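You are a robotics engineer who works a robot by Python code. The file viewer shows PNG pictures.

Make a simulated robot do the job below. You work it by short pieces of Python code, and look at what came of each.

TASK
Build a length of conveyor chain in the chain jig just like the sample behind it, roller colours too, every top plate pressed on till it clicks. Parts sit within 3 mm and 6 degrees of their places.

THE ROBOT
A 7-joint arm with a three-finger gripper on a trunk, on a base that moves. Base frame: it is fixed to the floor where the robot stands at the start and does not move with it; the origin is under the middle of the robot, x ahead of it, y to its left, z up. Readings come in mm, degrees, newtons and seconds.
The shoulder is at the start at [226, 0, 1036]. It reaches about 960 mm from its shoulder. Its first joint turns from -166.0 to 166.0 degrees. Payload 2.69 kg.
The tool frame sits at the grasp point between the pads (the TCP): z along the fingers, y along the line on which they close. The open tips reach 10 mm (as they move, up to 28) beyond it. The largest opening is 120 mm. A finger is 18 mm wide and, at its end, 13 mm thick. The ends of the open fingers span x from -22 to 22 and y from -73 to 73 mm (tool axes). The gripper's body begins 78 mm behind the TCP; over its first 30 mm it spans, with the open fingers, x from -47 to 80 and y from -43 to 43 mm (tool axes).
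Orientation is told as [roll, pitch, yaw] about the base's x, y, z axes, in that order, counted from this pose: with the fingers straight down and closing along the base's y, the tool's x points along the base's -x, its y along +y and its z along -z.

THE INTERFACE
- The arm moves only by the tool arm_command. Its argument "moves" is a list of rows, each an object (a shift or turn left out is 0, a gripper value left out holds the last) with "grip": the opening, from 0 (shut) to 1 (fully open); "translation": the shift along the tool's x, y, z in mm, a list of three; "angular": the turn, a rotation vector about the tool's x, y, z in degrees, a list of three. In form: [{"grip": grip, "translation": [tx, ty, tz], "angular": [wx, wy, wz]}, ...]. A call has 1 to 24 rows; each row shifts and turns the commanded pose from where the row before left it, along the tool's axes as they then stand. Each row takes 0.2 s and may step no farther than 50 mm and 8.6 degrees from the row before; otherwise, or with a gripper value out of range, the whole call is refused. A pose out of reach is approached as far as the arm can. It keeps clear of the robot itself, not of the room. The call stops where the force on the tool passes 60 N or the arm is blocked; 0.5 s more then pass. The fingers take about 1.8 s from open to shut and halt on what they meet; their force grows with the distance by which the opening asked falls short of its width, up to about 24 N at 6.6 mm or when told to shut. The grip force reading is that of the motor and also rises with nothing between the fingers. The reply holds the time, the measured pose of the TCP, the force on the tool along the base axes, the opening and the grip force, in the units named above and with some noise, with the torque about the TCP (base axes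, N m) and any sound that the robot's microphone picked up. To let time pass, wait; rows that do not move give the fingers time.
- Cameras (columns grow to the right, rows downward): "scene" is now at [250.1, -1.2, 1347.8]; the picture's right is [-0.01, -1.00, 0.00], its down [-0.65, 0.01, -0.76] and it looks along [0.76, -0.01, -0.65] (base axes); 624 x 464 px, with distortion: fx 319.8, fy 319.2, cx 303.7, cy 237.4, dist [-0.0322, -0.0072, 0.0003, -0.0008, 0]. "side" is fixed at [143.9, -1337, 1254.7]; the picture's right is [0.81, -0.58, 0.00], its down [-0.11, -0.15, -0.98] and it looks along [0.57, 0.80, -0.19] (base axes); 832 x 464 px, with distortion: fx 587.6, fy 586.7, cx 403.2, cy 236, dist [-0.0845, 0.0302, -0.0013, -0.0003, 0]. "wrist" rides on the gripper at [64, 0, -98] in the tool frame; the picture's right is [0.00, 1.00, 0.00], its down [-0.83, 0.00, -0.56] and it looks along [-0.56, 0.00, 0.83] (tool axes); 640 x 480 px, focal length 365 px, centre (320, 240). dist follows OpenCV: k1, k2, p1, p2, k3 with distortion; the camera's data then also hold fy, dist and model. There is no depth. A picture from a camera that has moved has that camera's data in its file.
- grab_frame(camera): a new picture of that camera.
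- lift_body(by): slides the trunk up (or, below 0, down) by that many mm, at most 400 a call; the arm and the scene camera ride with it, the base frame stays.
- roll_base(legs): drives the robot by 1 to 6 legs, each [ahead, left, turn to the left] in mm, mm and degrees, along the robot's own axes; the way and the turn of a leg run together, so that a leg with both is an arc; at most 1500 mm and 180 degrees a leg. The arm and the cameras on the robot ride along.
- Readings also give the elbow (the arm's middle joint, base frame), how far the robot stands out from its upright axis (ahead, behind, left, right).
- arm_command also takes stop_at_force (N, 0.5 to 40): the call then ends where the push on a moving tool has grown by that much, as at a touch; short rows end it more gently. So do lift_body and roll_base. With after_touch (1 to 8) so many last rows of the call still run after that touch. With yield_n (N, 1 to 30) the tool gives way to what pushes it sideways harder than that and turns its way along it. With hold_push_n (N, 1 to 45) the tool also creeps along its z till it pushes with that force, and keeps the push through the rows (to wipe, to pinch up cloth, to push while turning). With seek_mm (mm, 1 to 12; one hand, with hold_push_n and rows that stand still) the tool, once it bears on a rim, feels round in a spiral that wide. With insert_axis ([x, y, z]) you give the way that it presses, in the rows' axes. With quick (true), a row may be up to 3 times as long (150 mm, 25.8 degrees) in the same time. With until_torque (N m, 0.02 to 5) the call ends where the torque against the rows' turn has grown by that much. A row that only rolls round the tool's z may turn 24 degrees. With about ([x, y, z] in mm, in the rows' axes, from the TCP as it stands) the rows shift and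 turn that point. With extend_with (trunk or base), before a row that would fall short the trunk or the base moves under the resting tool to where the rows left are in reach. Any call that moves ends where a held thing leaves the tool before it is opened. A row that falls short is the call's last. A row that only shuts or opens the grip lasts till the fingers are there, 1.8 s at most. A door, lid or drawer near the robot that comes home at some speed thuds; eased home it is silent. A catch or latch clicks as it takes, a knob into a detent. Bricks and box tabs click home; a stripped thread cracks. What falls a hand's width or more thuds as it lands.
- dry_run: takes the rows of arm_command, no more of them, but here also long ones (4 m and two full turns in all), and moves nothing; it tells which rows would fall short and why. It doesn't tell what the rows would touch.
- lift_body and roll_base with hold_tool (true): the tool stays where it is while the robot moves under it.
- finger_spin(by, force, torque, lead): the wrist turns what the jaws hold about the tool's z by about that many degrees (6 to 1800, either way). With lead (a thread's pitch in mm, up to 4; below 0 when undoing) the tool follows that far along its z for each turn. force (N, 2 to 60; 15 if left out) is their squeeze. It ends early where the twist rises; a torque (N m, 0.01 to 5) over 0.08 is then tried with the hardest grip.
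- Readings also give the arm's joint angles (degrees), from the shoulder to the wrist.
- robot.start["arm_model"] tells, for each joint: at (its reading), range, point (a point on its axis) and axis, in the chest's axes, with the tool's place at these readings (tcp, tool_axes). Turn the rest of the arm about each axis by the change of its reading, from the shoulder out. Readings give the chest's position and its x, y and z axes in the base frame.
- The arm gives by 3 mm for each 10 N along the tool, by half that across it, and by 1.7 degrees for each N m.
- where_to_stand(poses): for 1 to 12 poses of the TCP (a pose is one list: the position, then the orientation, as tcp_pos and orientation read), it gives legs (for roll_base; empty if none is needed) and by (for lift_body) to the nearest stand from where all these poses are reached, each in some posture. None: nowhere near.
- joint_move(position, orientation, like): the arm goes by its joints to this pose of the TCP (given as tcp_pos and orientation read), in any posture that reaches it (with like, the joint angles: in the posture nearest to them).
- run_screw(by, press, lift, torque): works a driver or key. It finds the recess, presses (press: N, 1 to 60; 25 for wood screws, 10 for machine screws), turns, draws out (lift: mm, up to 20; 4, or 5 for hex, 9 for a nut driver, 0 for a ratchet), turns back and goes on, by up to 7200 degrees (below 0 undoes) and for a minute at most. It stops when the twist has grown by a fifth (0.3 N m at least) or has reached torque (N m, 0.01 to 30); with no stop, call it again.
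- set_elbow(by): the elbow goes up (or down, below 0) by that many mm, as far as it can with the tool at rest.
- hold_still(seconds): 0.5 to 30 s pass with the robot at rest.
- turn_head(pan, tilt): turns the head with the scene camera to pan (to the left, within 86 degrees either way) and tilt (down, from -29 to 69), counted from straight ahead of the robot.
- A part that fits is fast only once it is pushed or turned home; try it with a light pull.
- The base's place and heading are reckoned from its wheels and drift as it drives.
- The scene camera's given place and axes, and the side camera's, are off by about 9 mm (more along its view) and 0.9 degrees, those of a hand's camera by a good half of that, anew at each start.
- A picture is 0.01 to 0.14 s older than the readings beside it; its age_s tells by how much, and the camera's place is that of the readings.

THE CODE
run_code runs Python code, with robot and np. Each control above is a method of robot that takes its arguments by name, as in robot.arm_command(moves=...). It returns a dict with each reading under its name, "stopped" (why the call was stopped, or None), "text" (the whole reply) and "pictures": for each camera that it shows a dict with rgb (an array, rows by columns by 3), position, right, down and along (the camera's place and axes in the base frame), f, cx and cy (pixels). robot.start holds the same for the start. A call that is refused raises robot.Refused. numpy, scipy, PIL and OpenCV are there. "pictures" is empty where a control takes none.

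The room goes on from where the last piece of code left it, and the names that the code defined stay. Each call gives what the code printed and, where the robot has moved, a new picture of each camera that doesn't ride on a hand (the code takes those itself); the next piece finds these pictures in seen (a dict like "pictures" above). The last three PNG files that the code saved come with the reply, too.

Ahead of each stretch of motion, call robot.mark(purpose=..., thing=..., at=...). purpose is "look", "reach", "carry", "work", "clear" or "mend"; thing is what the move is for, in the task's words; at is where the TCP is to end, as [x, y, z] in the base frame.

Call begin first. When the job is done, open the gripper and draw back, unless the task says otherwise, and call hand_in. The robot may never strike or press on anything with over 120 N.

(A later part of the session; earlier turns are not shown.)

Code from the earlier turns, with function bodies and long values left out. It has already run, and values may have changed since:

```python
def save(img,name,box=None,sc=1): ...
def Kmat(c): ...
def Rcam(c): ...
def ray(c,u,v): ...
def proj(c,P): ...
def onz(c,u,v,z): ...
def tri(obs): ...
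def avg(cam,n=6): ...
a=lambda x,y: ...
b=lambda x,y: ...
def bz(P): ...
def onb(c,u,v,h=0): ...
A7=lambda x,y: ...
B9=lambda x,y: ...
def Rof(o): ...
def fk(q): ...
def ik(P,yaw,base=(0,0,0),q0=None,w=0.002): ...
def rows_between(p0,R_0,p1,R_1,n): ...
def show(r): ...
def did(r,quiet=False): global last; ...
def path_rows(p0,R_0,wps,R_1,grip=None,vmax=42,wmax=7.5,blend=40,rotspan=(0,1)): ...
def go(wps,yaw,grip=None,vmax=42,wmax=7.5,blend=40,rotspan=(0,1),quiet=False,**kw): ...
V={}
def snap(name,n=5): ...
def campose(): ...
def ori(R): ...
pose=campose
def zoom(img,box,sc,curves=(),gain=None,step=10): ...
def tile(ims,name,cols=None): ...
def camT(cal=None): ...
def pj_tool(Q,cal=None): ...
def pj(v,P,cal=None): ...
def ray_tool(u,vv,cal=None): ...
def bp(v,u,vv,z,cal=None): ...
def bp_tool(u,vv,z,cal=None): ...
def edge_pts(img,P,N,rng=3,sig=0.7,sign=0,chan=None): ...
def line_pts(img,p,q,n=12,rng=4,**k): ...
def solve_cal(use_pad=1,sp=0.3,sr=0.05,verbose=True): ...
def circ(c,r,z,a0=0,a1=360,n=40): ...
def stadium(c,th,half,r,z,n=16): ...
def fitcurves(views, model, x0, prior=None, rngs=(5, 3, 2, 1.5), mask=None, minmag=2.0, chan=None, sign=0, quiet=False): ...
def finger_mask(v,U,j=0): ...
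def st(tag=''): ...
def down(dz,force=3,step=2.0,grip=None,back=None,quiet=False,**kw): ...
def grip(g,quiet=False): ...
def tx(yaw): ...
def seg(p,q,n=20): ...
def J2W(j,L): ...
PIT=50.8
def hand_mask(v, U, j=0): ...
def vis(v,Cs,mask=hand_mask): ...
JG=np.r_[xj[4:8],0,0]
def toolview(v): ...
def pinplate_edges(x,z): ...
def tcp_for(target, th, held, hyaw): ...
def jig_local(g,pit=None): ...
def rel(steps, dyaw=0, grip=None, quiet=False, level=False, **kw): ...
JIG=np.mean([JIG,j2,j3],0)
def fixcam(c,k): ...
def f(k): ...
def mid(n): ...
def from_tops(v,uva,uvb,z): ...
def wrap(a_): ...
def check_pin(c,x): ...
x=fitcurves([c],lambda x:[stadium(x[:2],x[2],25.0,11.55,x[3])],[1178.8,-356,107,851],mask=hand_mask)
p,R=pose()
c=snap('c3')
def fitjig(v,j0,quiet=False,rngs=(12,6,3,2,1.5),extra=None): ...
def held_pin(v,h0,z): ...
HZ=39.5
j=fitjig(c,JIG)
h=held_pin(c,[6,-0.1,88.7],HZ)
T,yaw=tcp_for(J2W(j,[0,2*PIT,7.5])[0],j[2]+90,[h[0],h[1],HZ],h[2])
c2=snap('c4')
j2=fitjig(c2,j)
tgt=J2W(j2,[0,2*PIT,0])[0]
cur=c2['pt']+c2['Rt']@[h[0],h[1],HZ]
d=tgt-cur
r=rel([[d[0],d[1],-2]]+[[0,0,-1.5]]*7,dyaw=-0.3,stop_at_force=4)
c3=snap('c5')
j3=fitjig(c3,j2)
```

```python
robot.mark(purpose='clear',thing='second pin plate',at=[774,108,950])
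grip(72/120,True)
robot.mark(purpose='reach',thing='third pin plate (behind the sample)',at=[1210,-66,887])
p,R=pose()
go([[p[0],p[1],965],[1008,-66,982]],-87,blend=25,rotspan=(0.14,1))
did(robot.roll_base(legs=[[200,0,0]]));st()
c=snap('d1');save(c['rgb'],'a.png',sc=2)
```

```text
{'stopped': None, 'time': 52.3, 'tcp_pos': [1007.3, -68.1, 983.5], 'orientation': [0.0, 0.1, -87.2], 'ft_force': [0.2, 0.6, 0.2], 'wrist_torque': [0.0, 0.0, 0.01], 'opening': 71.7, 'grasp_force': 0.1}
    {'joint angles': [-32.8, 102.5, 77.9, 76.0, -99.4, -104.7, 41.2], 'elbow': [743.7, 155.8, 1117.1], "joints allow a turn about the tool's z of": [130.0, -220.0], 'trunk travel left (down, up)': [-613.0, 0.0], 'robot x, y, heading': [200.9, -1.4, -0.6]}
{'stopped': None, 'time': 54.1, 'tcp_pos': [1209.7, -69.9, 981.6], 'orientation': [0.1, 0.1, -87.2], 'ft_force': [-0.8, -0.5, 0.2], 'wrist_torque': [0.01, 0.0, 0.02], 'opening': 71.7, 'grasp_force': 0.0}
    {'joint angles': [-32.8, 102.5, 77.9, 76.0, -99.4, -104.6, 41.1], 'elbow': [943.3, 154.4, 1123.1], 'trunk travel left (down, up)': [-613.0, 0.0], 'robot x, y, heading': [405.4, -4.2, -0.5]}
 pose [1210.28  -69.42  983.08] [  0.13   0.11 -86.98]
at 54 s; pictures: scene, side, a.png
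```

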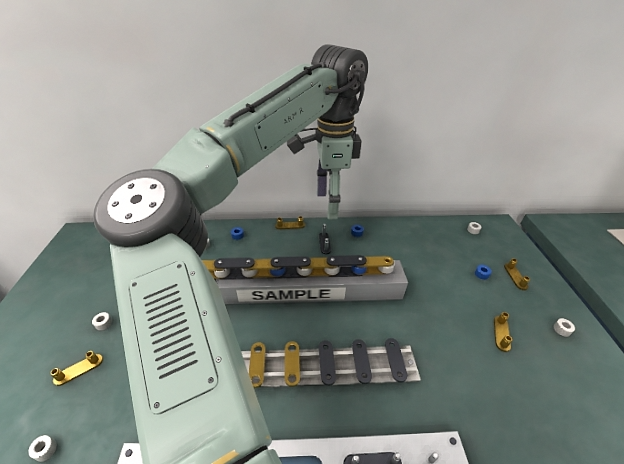

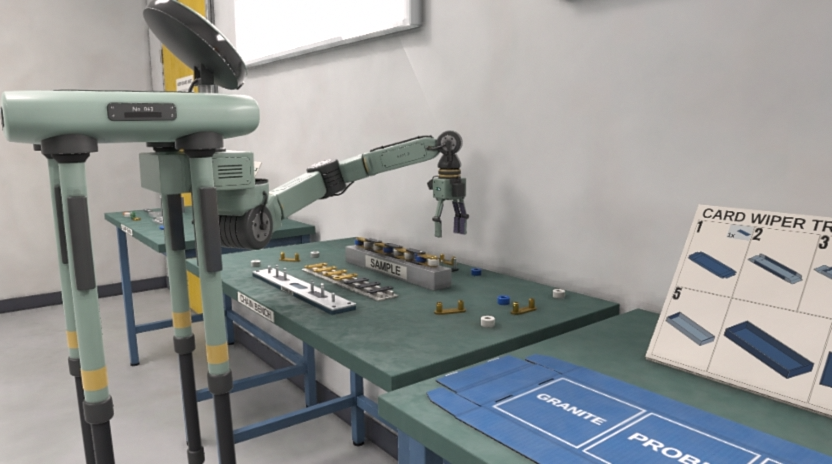

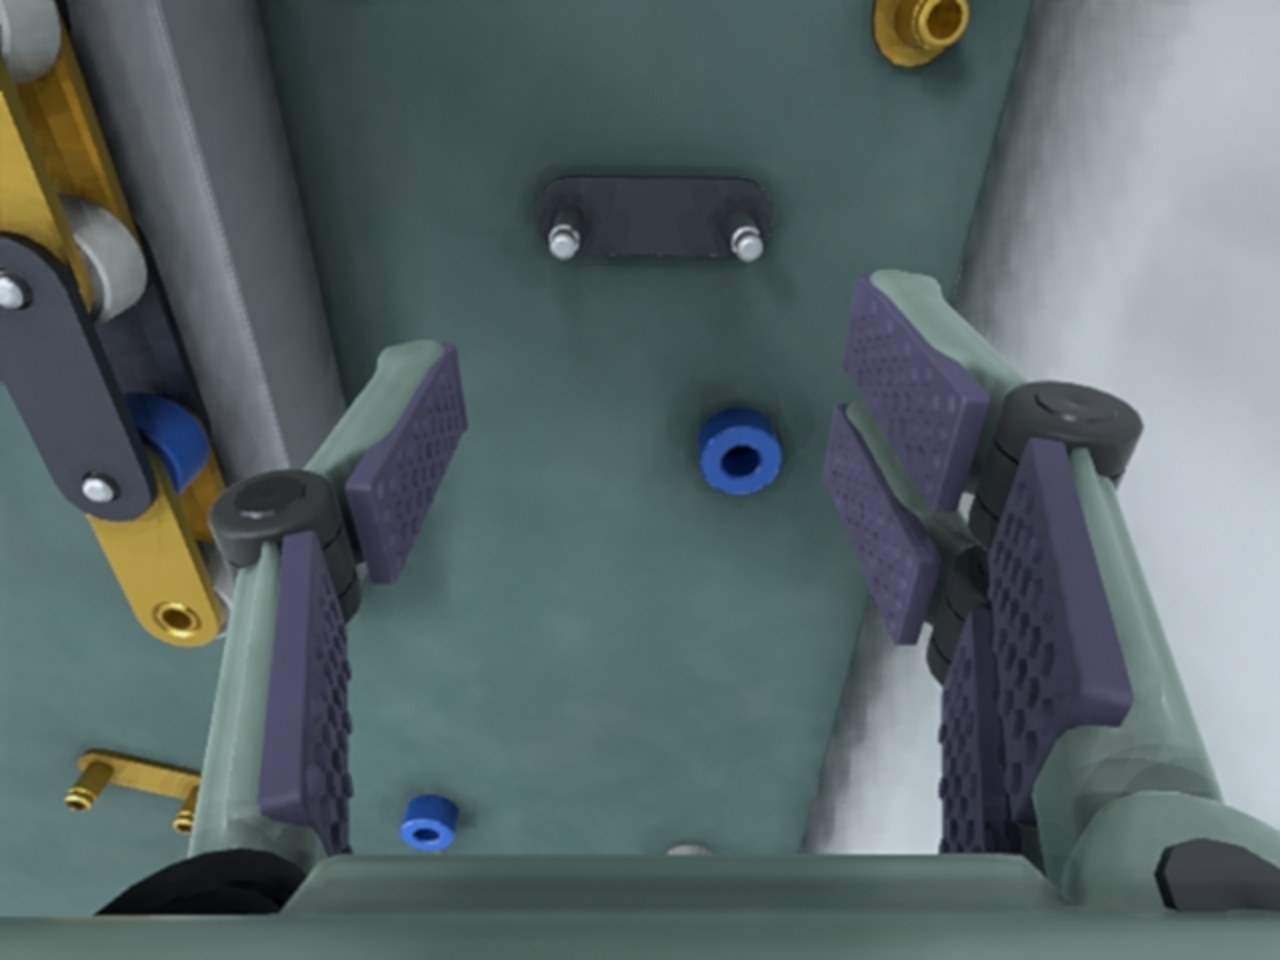

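```python
m,th,L=from_tops(c,(373.7,123),(282,121.5),881);print(m,th,L)
x=fitcurves([c],lambda x:[stadium(x[:2],x[2],25.0,11.55,850)],[m[0],m[1],th],mask=hand_mask,rngs=(3,2,1.5))
print('blB2',bp(c,370,229.5,862.5),'bushB b',bp(c,470,8,870),'back edge',bp(c,515,5,848),bp(c,403,420,848),'blR',bp(c,214,417,862.5))
yaw=th-90;T=np.r_[(x[:2]+m[:2])/2,0]-6.5*tx(yaw)
go([[T[0],T[1],935],[T[0],T[1],887]],yaw,vmax=30,blend=15);st()
c=snap('d2')
def check_pin(c,x):
    x=fitcurves([c],lambda x:[stadium(x[:2],x[2],25.0,11.55,x[3])],np.r_[x[:3],850],mask=hand_mask)
    print('in tool',c['Rt'].T@(np.r_[x[:2],x[3]]-c['pt']),wrap(x[2]-90-ori(c['Rt'])[2]))
    tile([zoom(c['rgb'],(170,100,480,280),4,vis(c,[stadium(x[:2],x[2],25,11.55,x[3])]))],'a.png');return x
x=check_pin(c,x)
```

```text
[1212.88  -63.76  881.  ] 1.9932510207953353 49.940952870236224
fit [1212.56  -64.48    2.72] n 55 med 0.4
blB2 [1248.33 -142.9   862.5 ] bushB b [1279.29   -8.04  870.  ] back edge [1310.91   -5.62  848.  ] [1323.05 -409.94  848.  ] blR [1111.5  -388.35  862.5 ]
{'stopped': None, 'time': 55.8, 'tcp_pos': [1211.7, -72.3, 886.4], 'orientation': [0.0, 0.3, -88.3], 'ft_force': [0.5, -0.6, 0.2], 'wrist_torque': [-0.02, 0.0, -0.01], 'opening': 71.7, 'grasp_force': 0.0}
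    {'joint angles': [-34.6, 97.8, 86.2, 81.1, -97.0, -95.1, 40.7], 'elbow': [945.1, 167.4, 1086.2], "joints allow a turn about the tool's z of": [130.0, -220.0], 'trunk travel left (down, up)': [-613.0, 0.0], 'robot x, y, heading': [406.5, -4.8, -0.2]}
 pose [1212.03  -71.08  886.72] [ -0.04   0.16 -87.94]
fit [1211.5   -63.98    2.29  849.45] n 54 med 0.13
in tool [ 7.01 -0.25 37.28] 0.22310540103845256
at 56 s; pictures: scene, side, a.png
```

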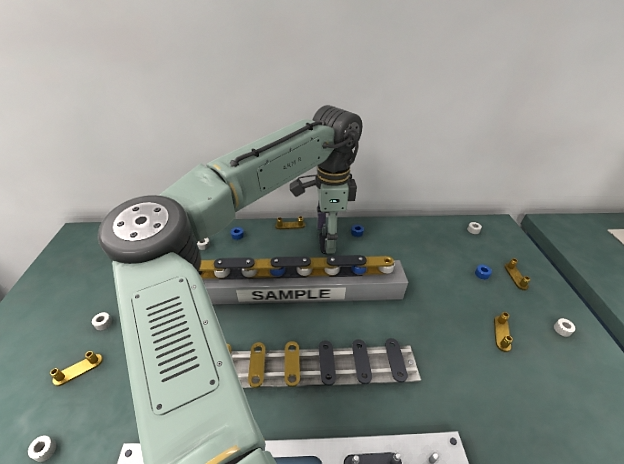

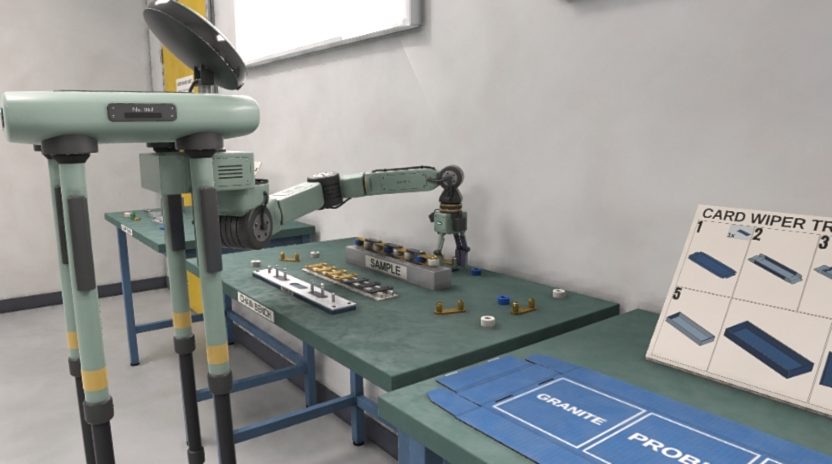

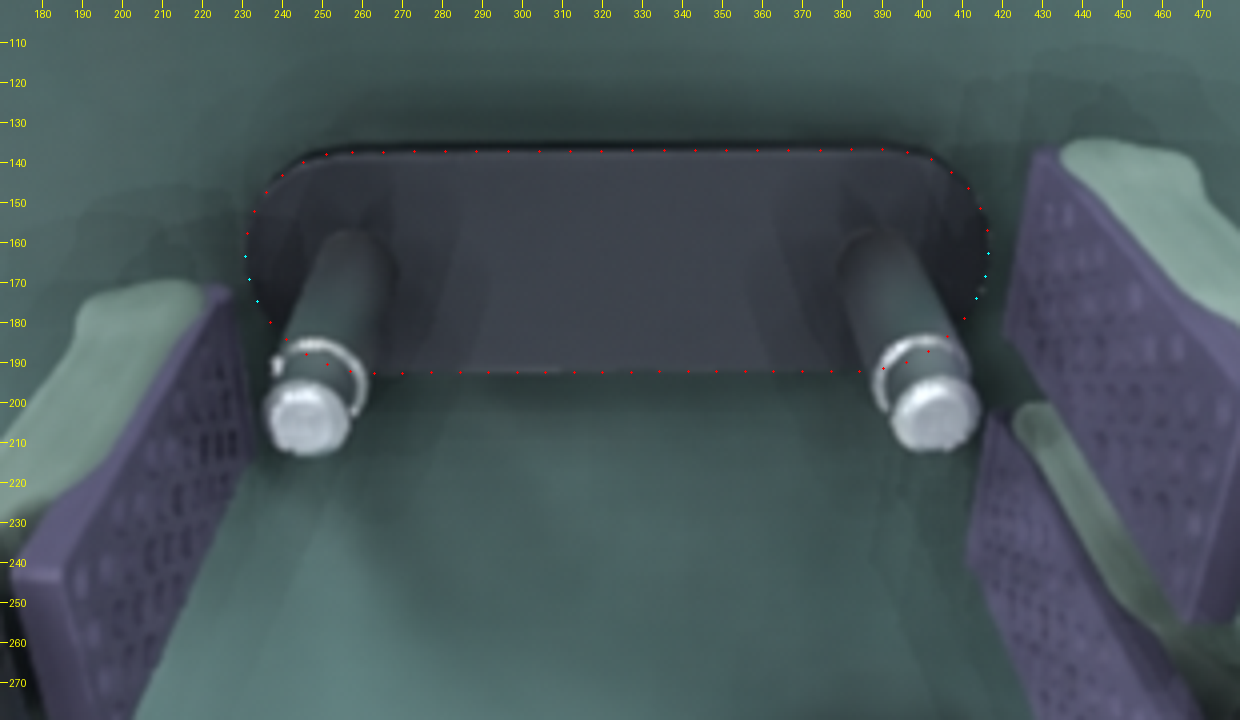

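```python
r=grip(53/120)
assert 56<r['opening']<61
robot.mark(purpose='carry',thing='third pin plate to the middle pocket of the jig',at=[777,7,897])
p,R=pose()
go([[p[0],p[1],998],[1130,-50,998]],-70,blend=35,rotspan=(0.3,1))
did(robot.roll_base(legs=[[-200,0,0]]));st()
T=J2W(JIG,[0,0,0])[0]-7*tx(0)
go([[T[0]+5,T[1],975],[T[0],T[1],928]],JIG[2]-0.2,blend=40,rotspan=(0,0.85));st()
c=snap('d3');save(c['rgb'],'a.png',sc=2)
HZ=37.3
c['held']=[np.r_[stadium([7,0],90,25.4,12,HZ),stadium([7,0],90,25.4,4,6)]]
j=fitjig(c,JIG);h=held_pin(c,[7,-0.1,89.8],HZ)
tile([zoom(c['rgb'],(0,40,640,260),2.3,vis(c,[J2W(j,C) for C in jig_local(JG)])+[(pj_tool(stadium(h[:2],h[2],25,11.55,HZ)),'lime')],step=40)],'a.png')
```

```text
{'stopped': None, 'time': 56.9, 'tcp_pos': [1211.7, -72.3, 886.5], 'orientation': [0.0, 0.3, -88.3], 'ft_force': [-0.4, 0.5, -0.1], 'wrist_torque': [0.02, 0.0, -0.02], 'opening': 58.4, 'grasp_force': 16.3}
    {'mean force': [-0.09, -0.1, 0.41], 'joint angles': [-34.5, 97.8, 86.2, 81.1, -97.0, -95.2, 40.7], 'elbow': [945.1, 167.4, 1086.2], "joints allow a turn about the tool's z of": [130.0, -220.0], 'trunk travel left (down, up)': [-613.0, 0.0], 'robot x, y, heading': [406.5, -4.8, -0.2]}
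{'stopped': None, 'time': 58.7, 'tcp_pos': [1129.7, -51.1, 997.1], 'orientation': [0.0, 0.1, -70.5], 'ft_force': [0.1, -0.2, -0.9], 'wrist_torque': [-0.04, -0.02, 0.02], 'opening': 58.4, 'grasp_force': 16.1}
    {'joint angles': [-45.4, 106.7, 76.2, 95.2, -108.1, -101.6, 16.5], 'elbow': [894.8, 214.3, 1145.0], "joints allow a turn about the tool's z of": [150.0, -190.0], 'trunk travel left (down, up)': [-613.0, 0.0], 'robot x, y, heading': [406.5, -4.9, -0.2]}
{'stopped': None, 'time': 60.6, 'tcp_pos': [924.9, -46.1, 996.9], 'orientation': [0.0, 0.1, -70.5], 'ft_force': [0.2, 0.4, -0.5], 'wrist_torque': [-0.02, 0.01, 0.0], 'opening': 58.4, 'grasp_force': 16.4}
    {'joint angles': [-45.3, 106.7, 76.2, 95.0, -108.1, -101.6, 16.6], 'elbow': [691.0, 213.6, 1149.8], 'trunk travel left (down, up)': [-614.0, -1.0], 'robot x, y, heading': [200.9, 1.0, -0.6]}
 pose [926.14 -47.4  997.47] [  0.08  -0.24 -70.31]
{'stopped': None, 'time': 64.2, 'tcp_pos': [777.0, 7.0, 928.0], 'orientation': [0.2, -0.1, 0.8], 'ft_force': [-0.6, -1.0, -0.7], 'wrist_torque': [0.01, -0.02, 0.01], 'opening': 58.4, 'grasp_force': 16.8}
    {'joint angles': [-70.2, 107.1, 75.7, 129.0, -111.9, -90.1, -62.1], 'elbow': [576.5, 306.1, 1151.1], "joints allow a turn about the tool's z of": [240.0, -60.0], 'trunk travel left (down, up)': [-614.0, -1.0], 'robot x, y, heading': [201.5, 1.1, -0.4]}
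 pose [777.31   8.87 928.28] [ 0.3  -0.07  1.04]
fit [770.76   6.32   1.26 859.39] n 210 med 0.09
fit [ 7.84  0.41 90.22] n 70 med 0.59
at 64 s; pictures: scene, side, a.png
```

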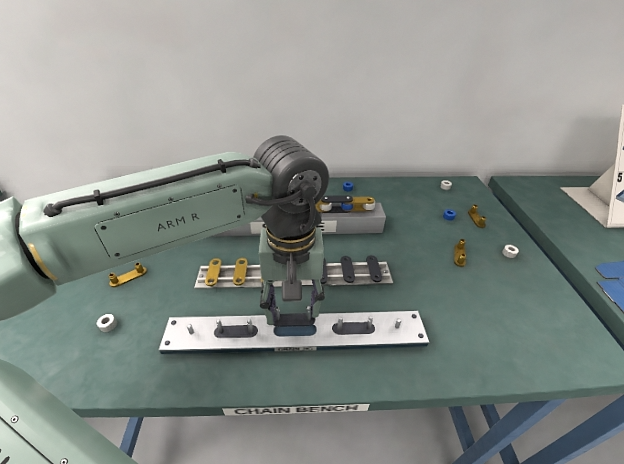

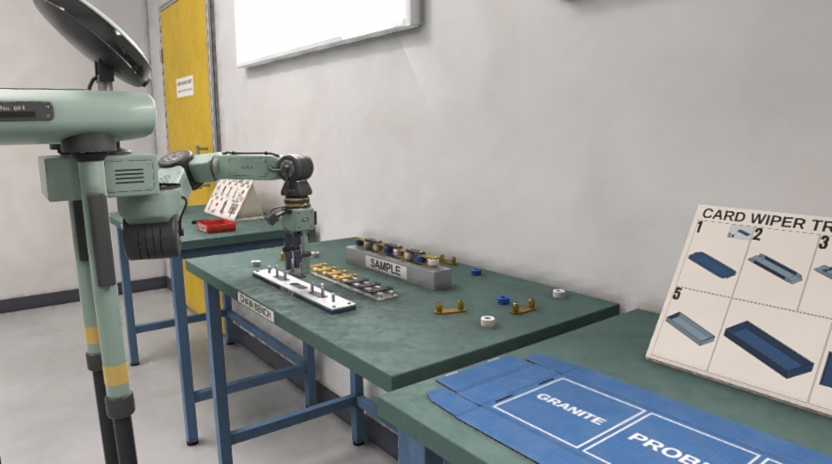

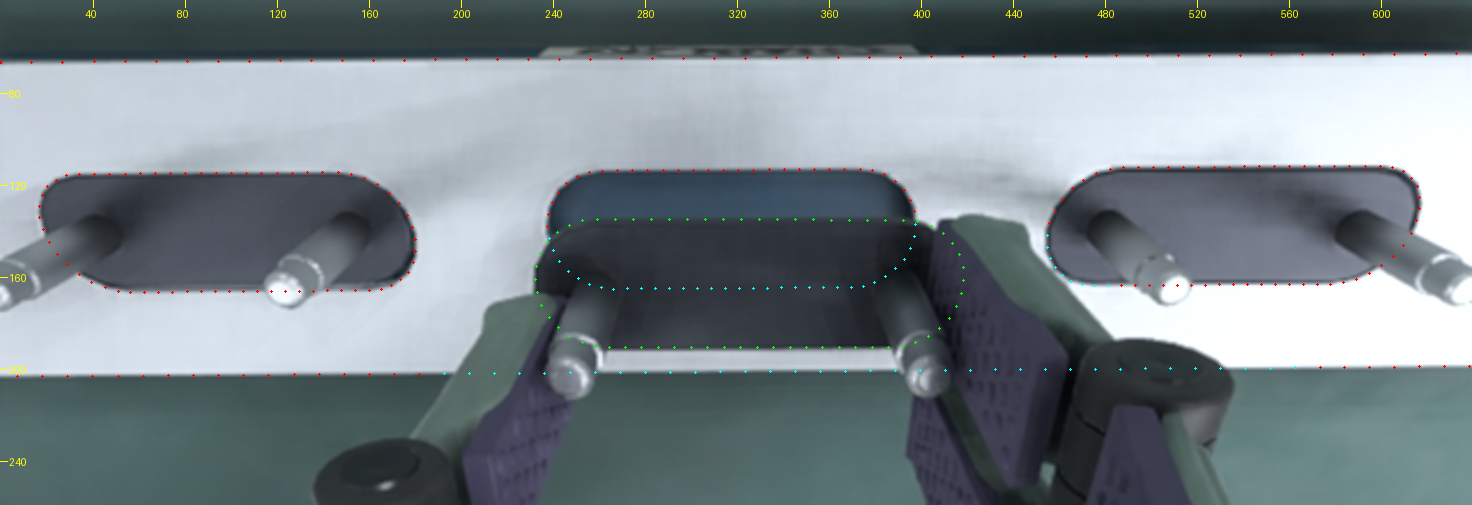

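```python
h=fitcurves([toolview(c)],lambda x:[stadium(x[:2],x[2],25.0,11.55,HZ,24)],[7.2,0.1,90],mask=lambda v,U,j:hand_mask(v,U)&(U[:,1]>150),rngs=(2,1.5),prior=[2,0.3,2])
T,yaw=tcp_for(J2W(j,[0,0,8])[0],j[2]+90,[h[0],h[1],HZ],h[2]);print(T,yaw)
go([T],yaw,vmax=12);st()
c2=snap('d4');c2['held']=c['held'];j2=fitjig(c2,j)
tgt=J2W(j2,[0,0,0])[0];cur=c2['pt']+c2['Rt']@[h[0],h[1],HZ];dy=j2[2]+90+h[2]-180-ori(c2['Rt'])[2];print('tgt',tgt,'cur',cur,'dyaw',dy)
d=tgt-cur
assert np.hypot(*d[:2])<2.5
n=int((-d[2]+4)/1.5)
r=rel([[d[0],d[1],-1.5]]+[[0,0,-1.5]]*n,dyaw=dy if abs(dy)>0.3 else 0,stop_at_force=4);st()
c3=snap('d5');c3['held']=c['held'];j3=fitjig(c3,j2)
print('tgt',J2W(j3,[0,0,0])[0],'cur',c3['pt']+c3['Rt']@[h[0],h[1],HZ])
tile([zoom(c3['rgb'],(220,115,430,225),6,vis(c3,[J2W(j3,C) for C in jig_local(JG)]))],'b.png')
```

```text
fit [ 7.29  0.11 89.64] n 35 med 0.08
[778.04   6.32 904.69] 0.8987087748502631
{'stopped': None, 'time': 65.4, 'tcp_pos': [777.3, 5.9, 904.2], 'orientation': [-0.2, 0.0, 0.9], 'ft_force': [0.4, -0.2, -0.6], 'wrist_torque': [0.0, -0.02, -0.01], 'opening': 58.4, 'grasp_force': 16.4}
    {'joint angles': [-69.7, 106.0, 79.5, 130.2, -109.0, -87.4, -62.6], 'elbow': [580.5, 307.4, 1143.4], "joints allow a turn about the tool's z of": [240.0, -90.0], 'trunk travel left (down, up)': [-614.0, -1.0], 'robot x, y, heading': [201.5, 1.1, -0.4]}
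 pose [777.94   7.33 903.37] [-0.13  0.03  1.04]
fit [770.43   6.87   1.28 859.09] n 171 med 0.1
tgt [770.43   6.87 859.09] cur [770.64   7.22 866.07] dyaw -0.11454144044207681
{'stopped': "stopped in row 7: the force on the tool changed by as much as was asked; the commanded pose now lies on the row's line, as far along as the tool got", 'time': 67.4, 'tcp_pos': [777.9, 4.9, 895.9], 'orientation': [-0.2, 0.1, 0.9], 'ft_force': [-0.6, 0.2, -0.5], 'wrist_torque': [0.02, 0.05, -0.02], 'opening': 58.4, 'grasp_force': 16.4}
    {'joint angles': [-69.4, 105.5, 80.4, 130.4, -108.1, -87.0, -62.9], 'elbow': [580.2, 309.2, 1142.0], "joints allow a turn about the tool's z of": [240.0, -100.0], 'trunk travel left (down, up)': [-615.0, -2.0], 'robot x, y, heading': [201.5, 1.1, -0.4], 'stopped in row 7': "the force on the tool changed by as much as was asked; the commanded pose now lies on the row's line, as far along as the tool got"}
 pose [779.15   5.52 897.27] [-0.22  0.03  0.98]
fit [771.2    5.64   1.27 859.92] n 159 med 0.12
tgt [771.2    5.64 859.92] cur [771.84   5.36 859.97]
at 67 s; pictures: scene, side, b.png
```

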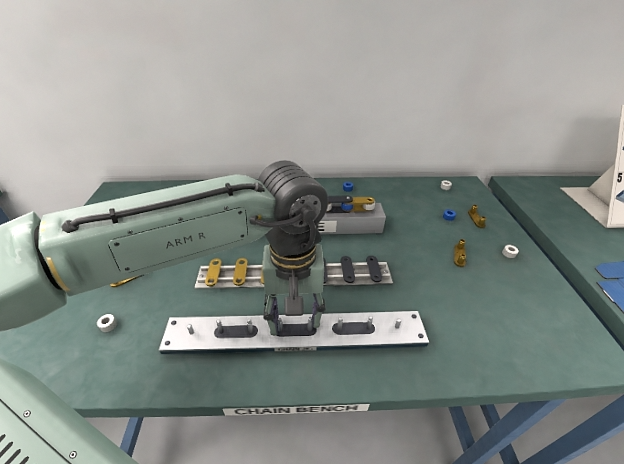

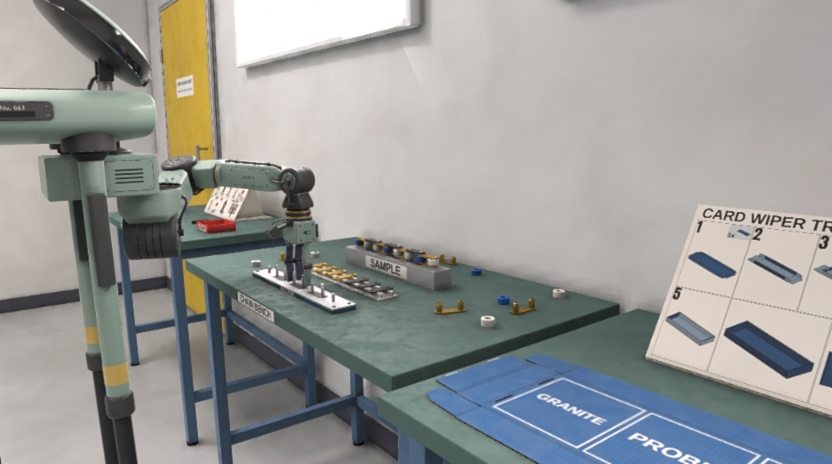

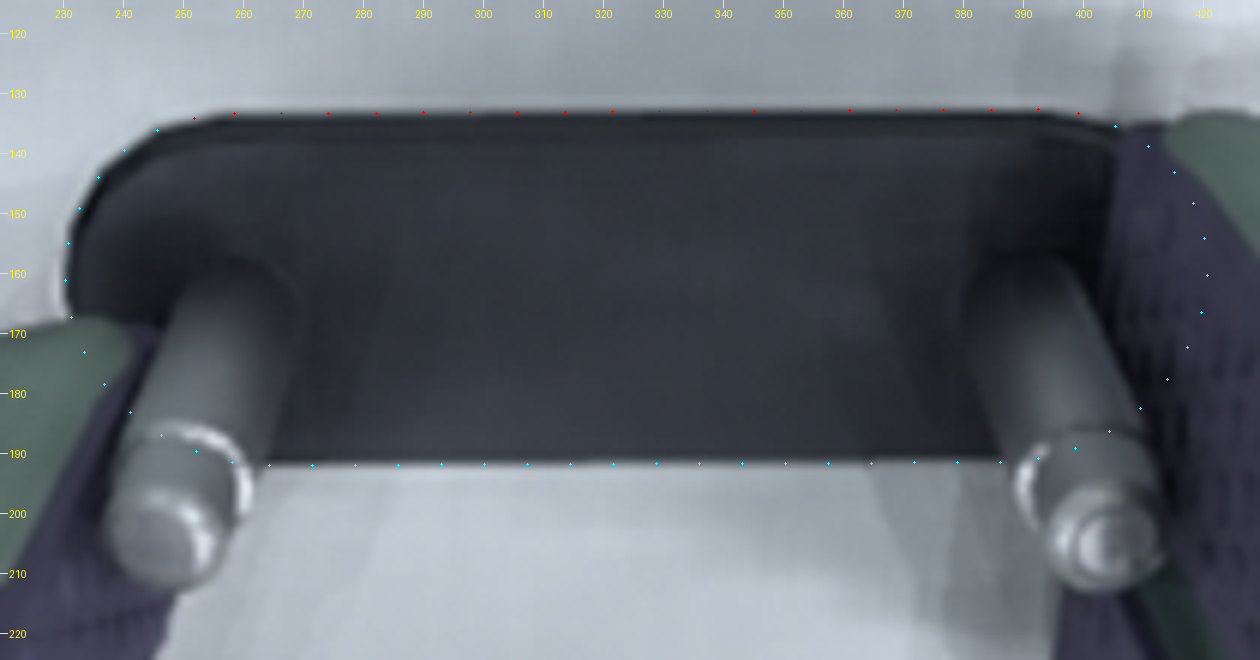

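```python
robot.mark(purpose='clear',thing='third pin plate',at=[779,6,950])
grip(72/120,True)
robot.mark(purpose='reach',thing='first bush plate (left)',at=[902,351,884])
p,R=pose()
go([[p[0],p[1],958],[902,351,935]],34.7,grip=78/120,blend=25,rotspan=(0.14,1));st()
c=snap('e1');save(c['rgb'],'a.png',sc=2)
```

```text
{'stopped': None, 'time': 71.6, 'tcp_pos': [900.1, 350.5, 934.0], 'orientation': [0.0, -0.1, 34.7], 'ft_force': [0.6, 0.3, -1.2], 'wrist_torque': [0.05, -0.02, 0.0], 'opening': 77.9, 'grasp_force': 0.1}
    {'joint angles': [-76.8, 102.8, 85.9, 77.8, -101.7, -96.6, -37.1], 'elbow': [542.7, 332.3, 1122.6], "joints allow a turn about the tool's z of": [210.0, -140.0], 'trunk travel left (down, up)': [-615.0, -2.0], 'robot x, y, heading': [201.5, 1.1, -0.4]}
 pose [898.58 351.71 933.17] [ 0.1  -0.06 34.9 ]
at 72 s; pictures: scene, side, a.png
```

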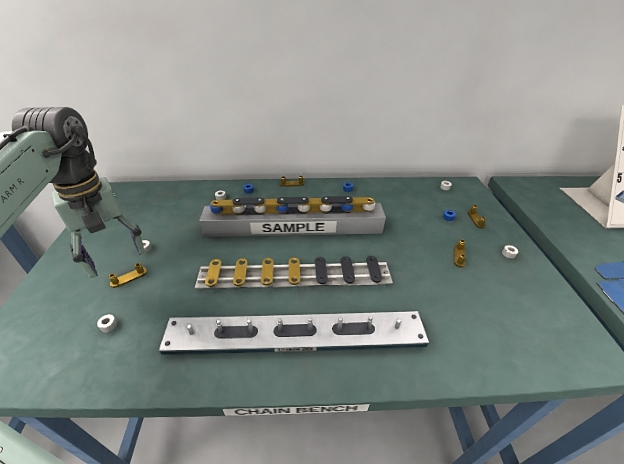

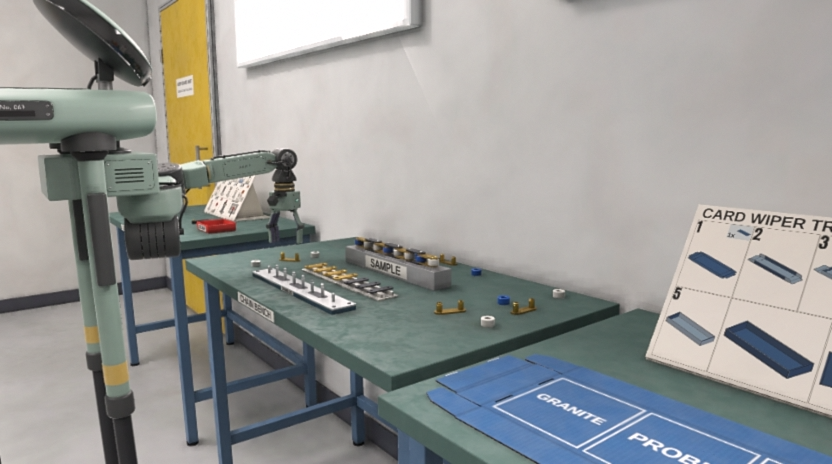

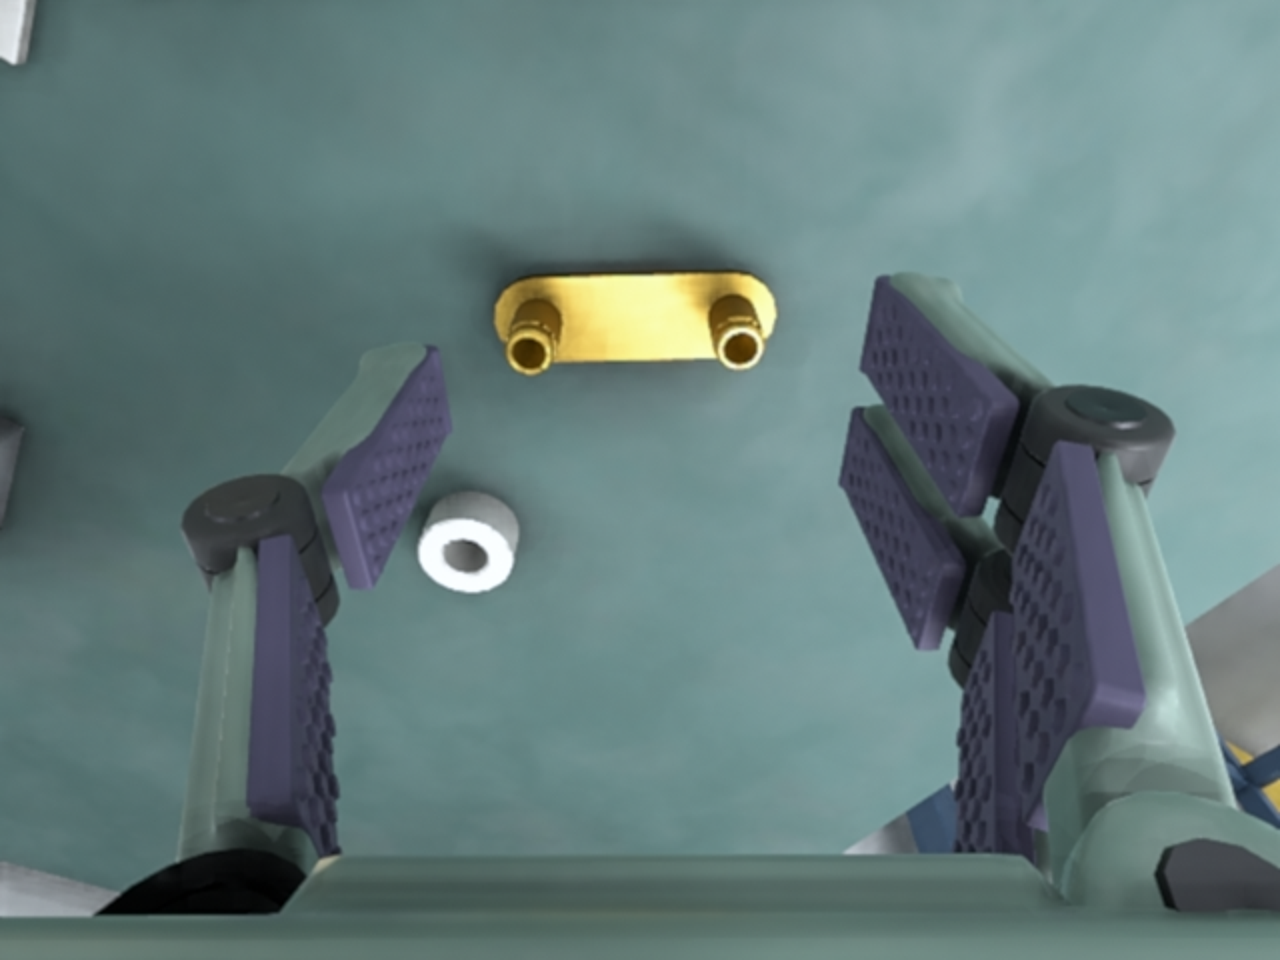

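```python
m,th,L=from_tops(c,(369.7,173.7),(264.7,176.3),872);print(m,th,L)
YEL=(0.6,0.4,-1.0)
x=fitcurves([c],lambda x:[stadium(x[:2],x[2],25.0,11.55,x[3])],[m[0],m[1],th,850],mask=hand_mask,rngs=(4,2,1.5))
print('wL',bp(c,232.5,277,862.5))
yaw=x[2]-90;T=np.r_[(x[:2]+m[:2])/2,0]
go([[T[0],T[1],915],[T[0],T[1],885]],yaw,vmax=22,blend=10);st()
c=snap('e2')
x=check_pin(c,x)
```

```text
[906.4  353.54 872.  ] 126.31073408306104 49.47527318328718
fit [907.05 353.87 126.17 850.46] n 59 med 0.13
wL [993.21 351.7  862.5 ]
{'stopped': None, 'time': 72.6, 'tcp_pos': [909.9, 352.0, 887.0], 'orientation': [0.1, 0.2, 35.9], 'ft_force': [0.3, 1.2, 0.0], 'wrist_torque': [-0.01, 0.01, 0.0], 'opening': 77.9, 'grasp_force': 0.1}
    {'joint angles': [-75.5, 98.7, 88.1, 77.3, -98.1, -93.9, -38.5], 'elbow': [547.7, 332.6, 1094.5], "joints allow a turn about the tool's z of": [210.0, -140.0], 'trunk travel left (down, up)': [-615.0, -2.0], 'robot x, y, heading': [201.5, 1.1, -0.4]}
 pose [908.86 353.21 887.06] [ 0.1   0.21 36.19]
fit [906.57 353.53 126.15 850.87] n 55 med 0.16
in tool [ 1.52  1.54 36.2 ] -0.04489862672221534
at 73 s; pictures: scene, side, a.png
```

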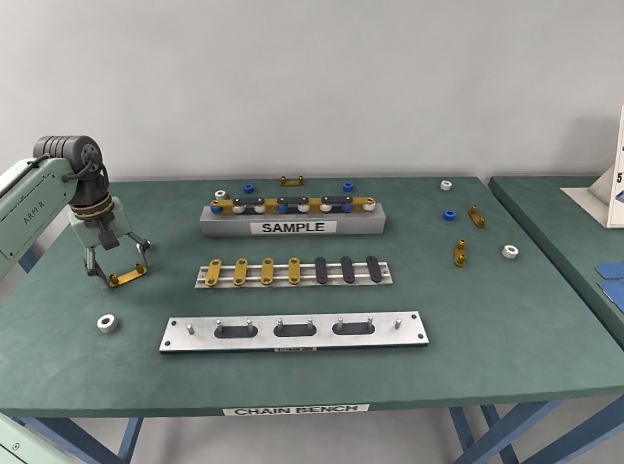

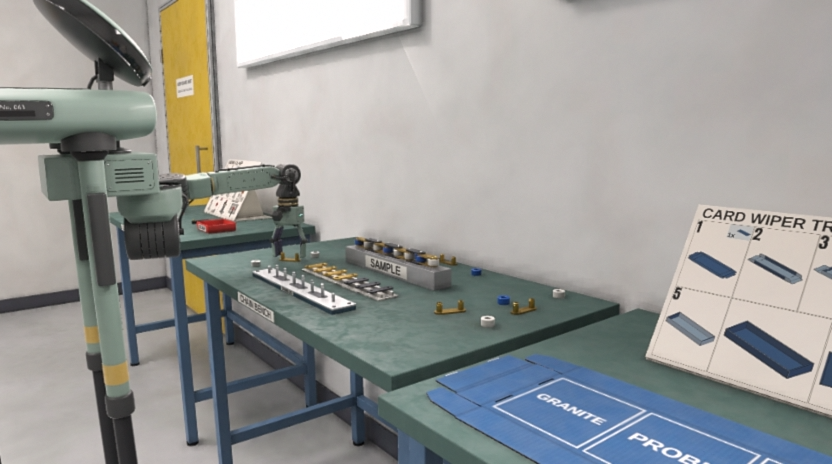

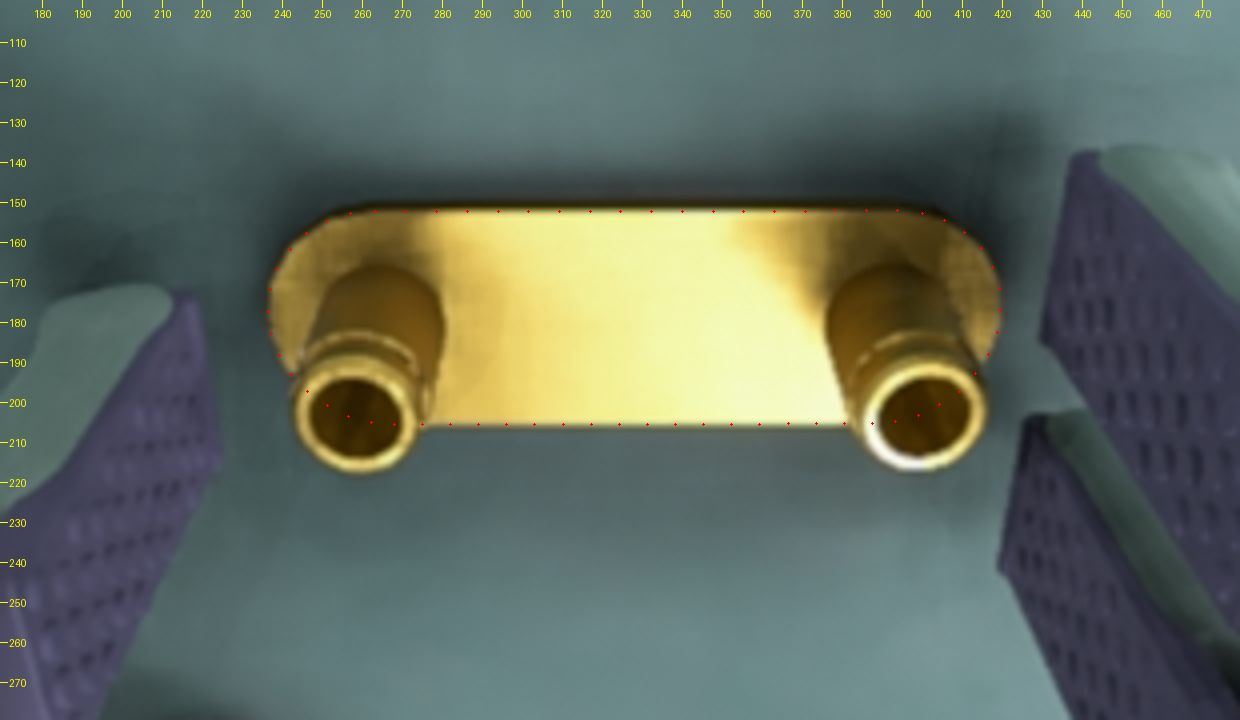

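```python
r=did(robot.arm_command(moves=[{'translation':[1.4,0.8,2.0],'grip':72/120},{'grip':55/120}]));st()
c=snap('e3')
x=check_pin(c,x)
```

```text
{'stopped': None, 'time': 74.0, 'tcp_pos': [908.0, 353.1, 884.6], 'orientation': [0.1, 0.1, 36.0], 'ft_force': [-0.3, -0.7, 0.2], 'wrist_torque': [-0.07, -0.01, 0.0], 'opening': 61.9, 'grasp_force': 22.7}
    {'joint angles': [-75.8, 99.3, 89.1, 77.7, -98.9, -93.0, -38.5], 'elbow': [547.3, 332.3, 1097.0], "joints allow a turn about the tool's z of": [210.0, -140.0], 'trunk travel left (down, up)': [-615.0, -2.0], 'robot x, y, heading': [201.5, 1.1, -0.4]}
 pose [907.75 353.77 885.21] [ 0.1   0.08 36.32]
fit [906.31 354.45 125.81 851.18] n 40 med 0.18
in tool [ 0.71  1.34 34.04] -0.515586897628225
at 74 s; pictures: scene, side, a.png
```

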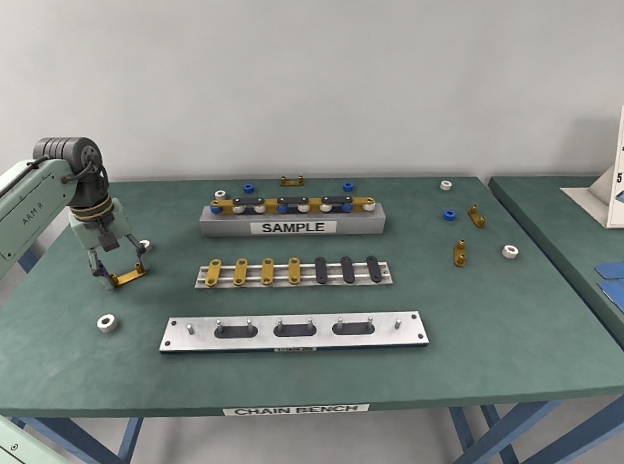

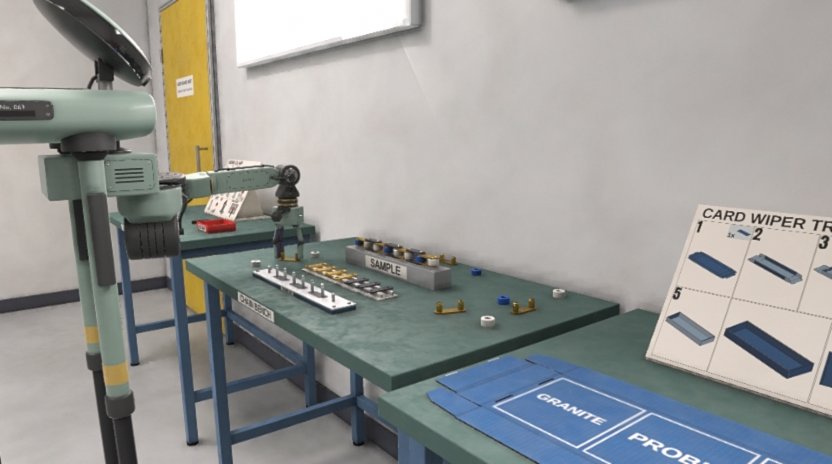

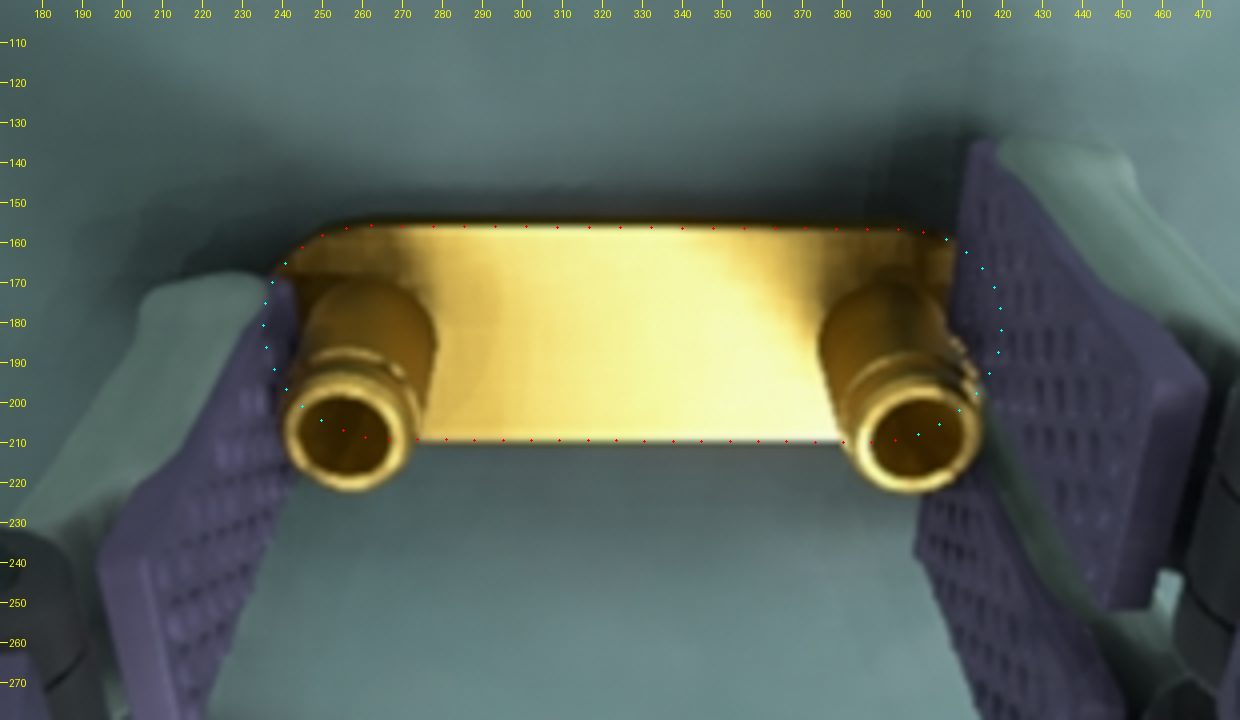

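```python
def two_circ(x,r,z,n=24):
    d=np.array([np.cos(np.radians(x[2])),np.sin(np.radians(x[2]))])*PIT/2
    return [circ(np.array(x[:2])+d,r,z,n=n),circ(np.array(x[:2])-d,r,z,n=n)]
tv=toolview(c)
b=fitcurves([tv],lambda x:two_circ(x,x[4],x[3]),[0.5,0.8,90.5,14,4.25],rngs=(3,2,1.5))
print('e2 in world',fitcurves([V['e2']],lambda x:two_circ(x,x[4],x[3]),[906.6,353.5,126.2,871,4.25],rngs=(3,2,1.5)))
robot.mark(purpose='carry',thing='first bush plate onto the two left pins',at=[767,159,898])
p,R=pose();T=J2W(JIG,[0,3*PIT,0])[0]
go([[p[0],p[1],952],[T[0]+0.5,T[1]-1.5,948]],JIG[2]+0.4,blend=35);st()
c=snap('e4');save(c['rgb'],'a.png',sc=2)
```

```text
fit [ 0.08  0.83 90.35 15.1   4.12] n 48 med 0.05
fit [906.92 353.86 126.25 870.18   4.1 ] n 48 med 0.06
e2 in world [906.92 353.86 126.25 870.18   4.1 ]
{'stopped': None, 'time': 76.2, 'tcp_pos': [767.2, 158.3, 946.9], 'orientation': [-0.1, -0.1, 1.3], 'ft_force': [0.0, -0.8, 0.4], 'wrist_torque': [-0.01, 0.02, -0.02], 'opening': 61.9, 'grasp_force': 23.1}
    {'joint angles': [-90.0, 103.8, 73.4, 123.4, -110.7, -95.6, -38.0], 'elbow': [464.6, 345.1, 1130.9], "joints allow a turn about the tool's z of": [210.0, -50.0], 'trunk travel left (down, up)': [-615.0, -2.0], 'robot x, y, heading': [201.5, 1.1, -0.4]}
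 pose [767.42 158.05 947.69] [-0.06 -0.26  1.56]
at 76 s; pictures: scene, side, a.png
```

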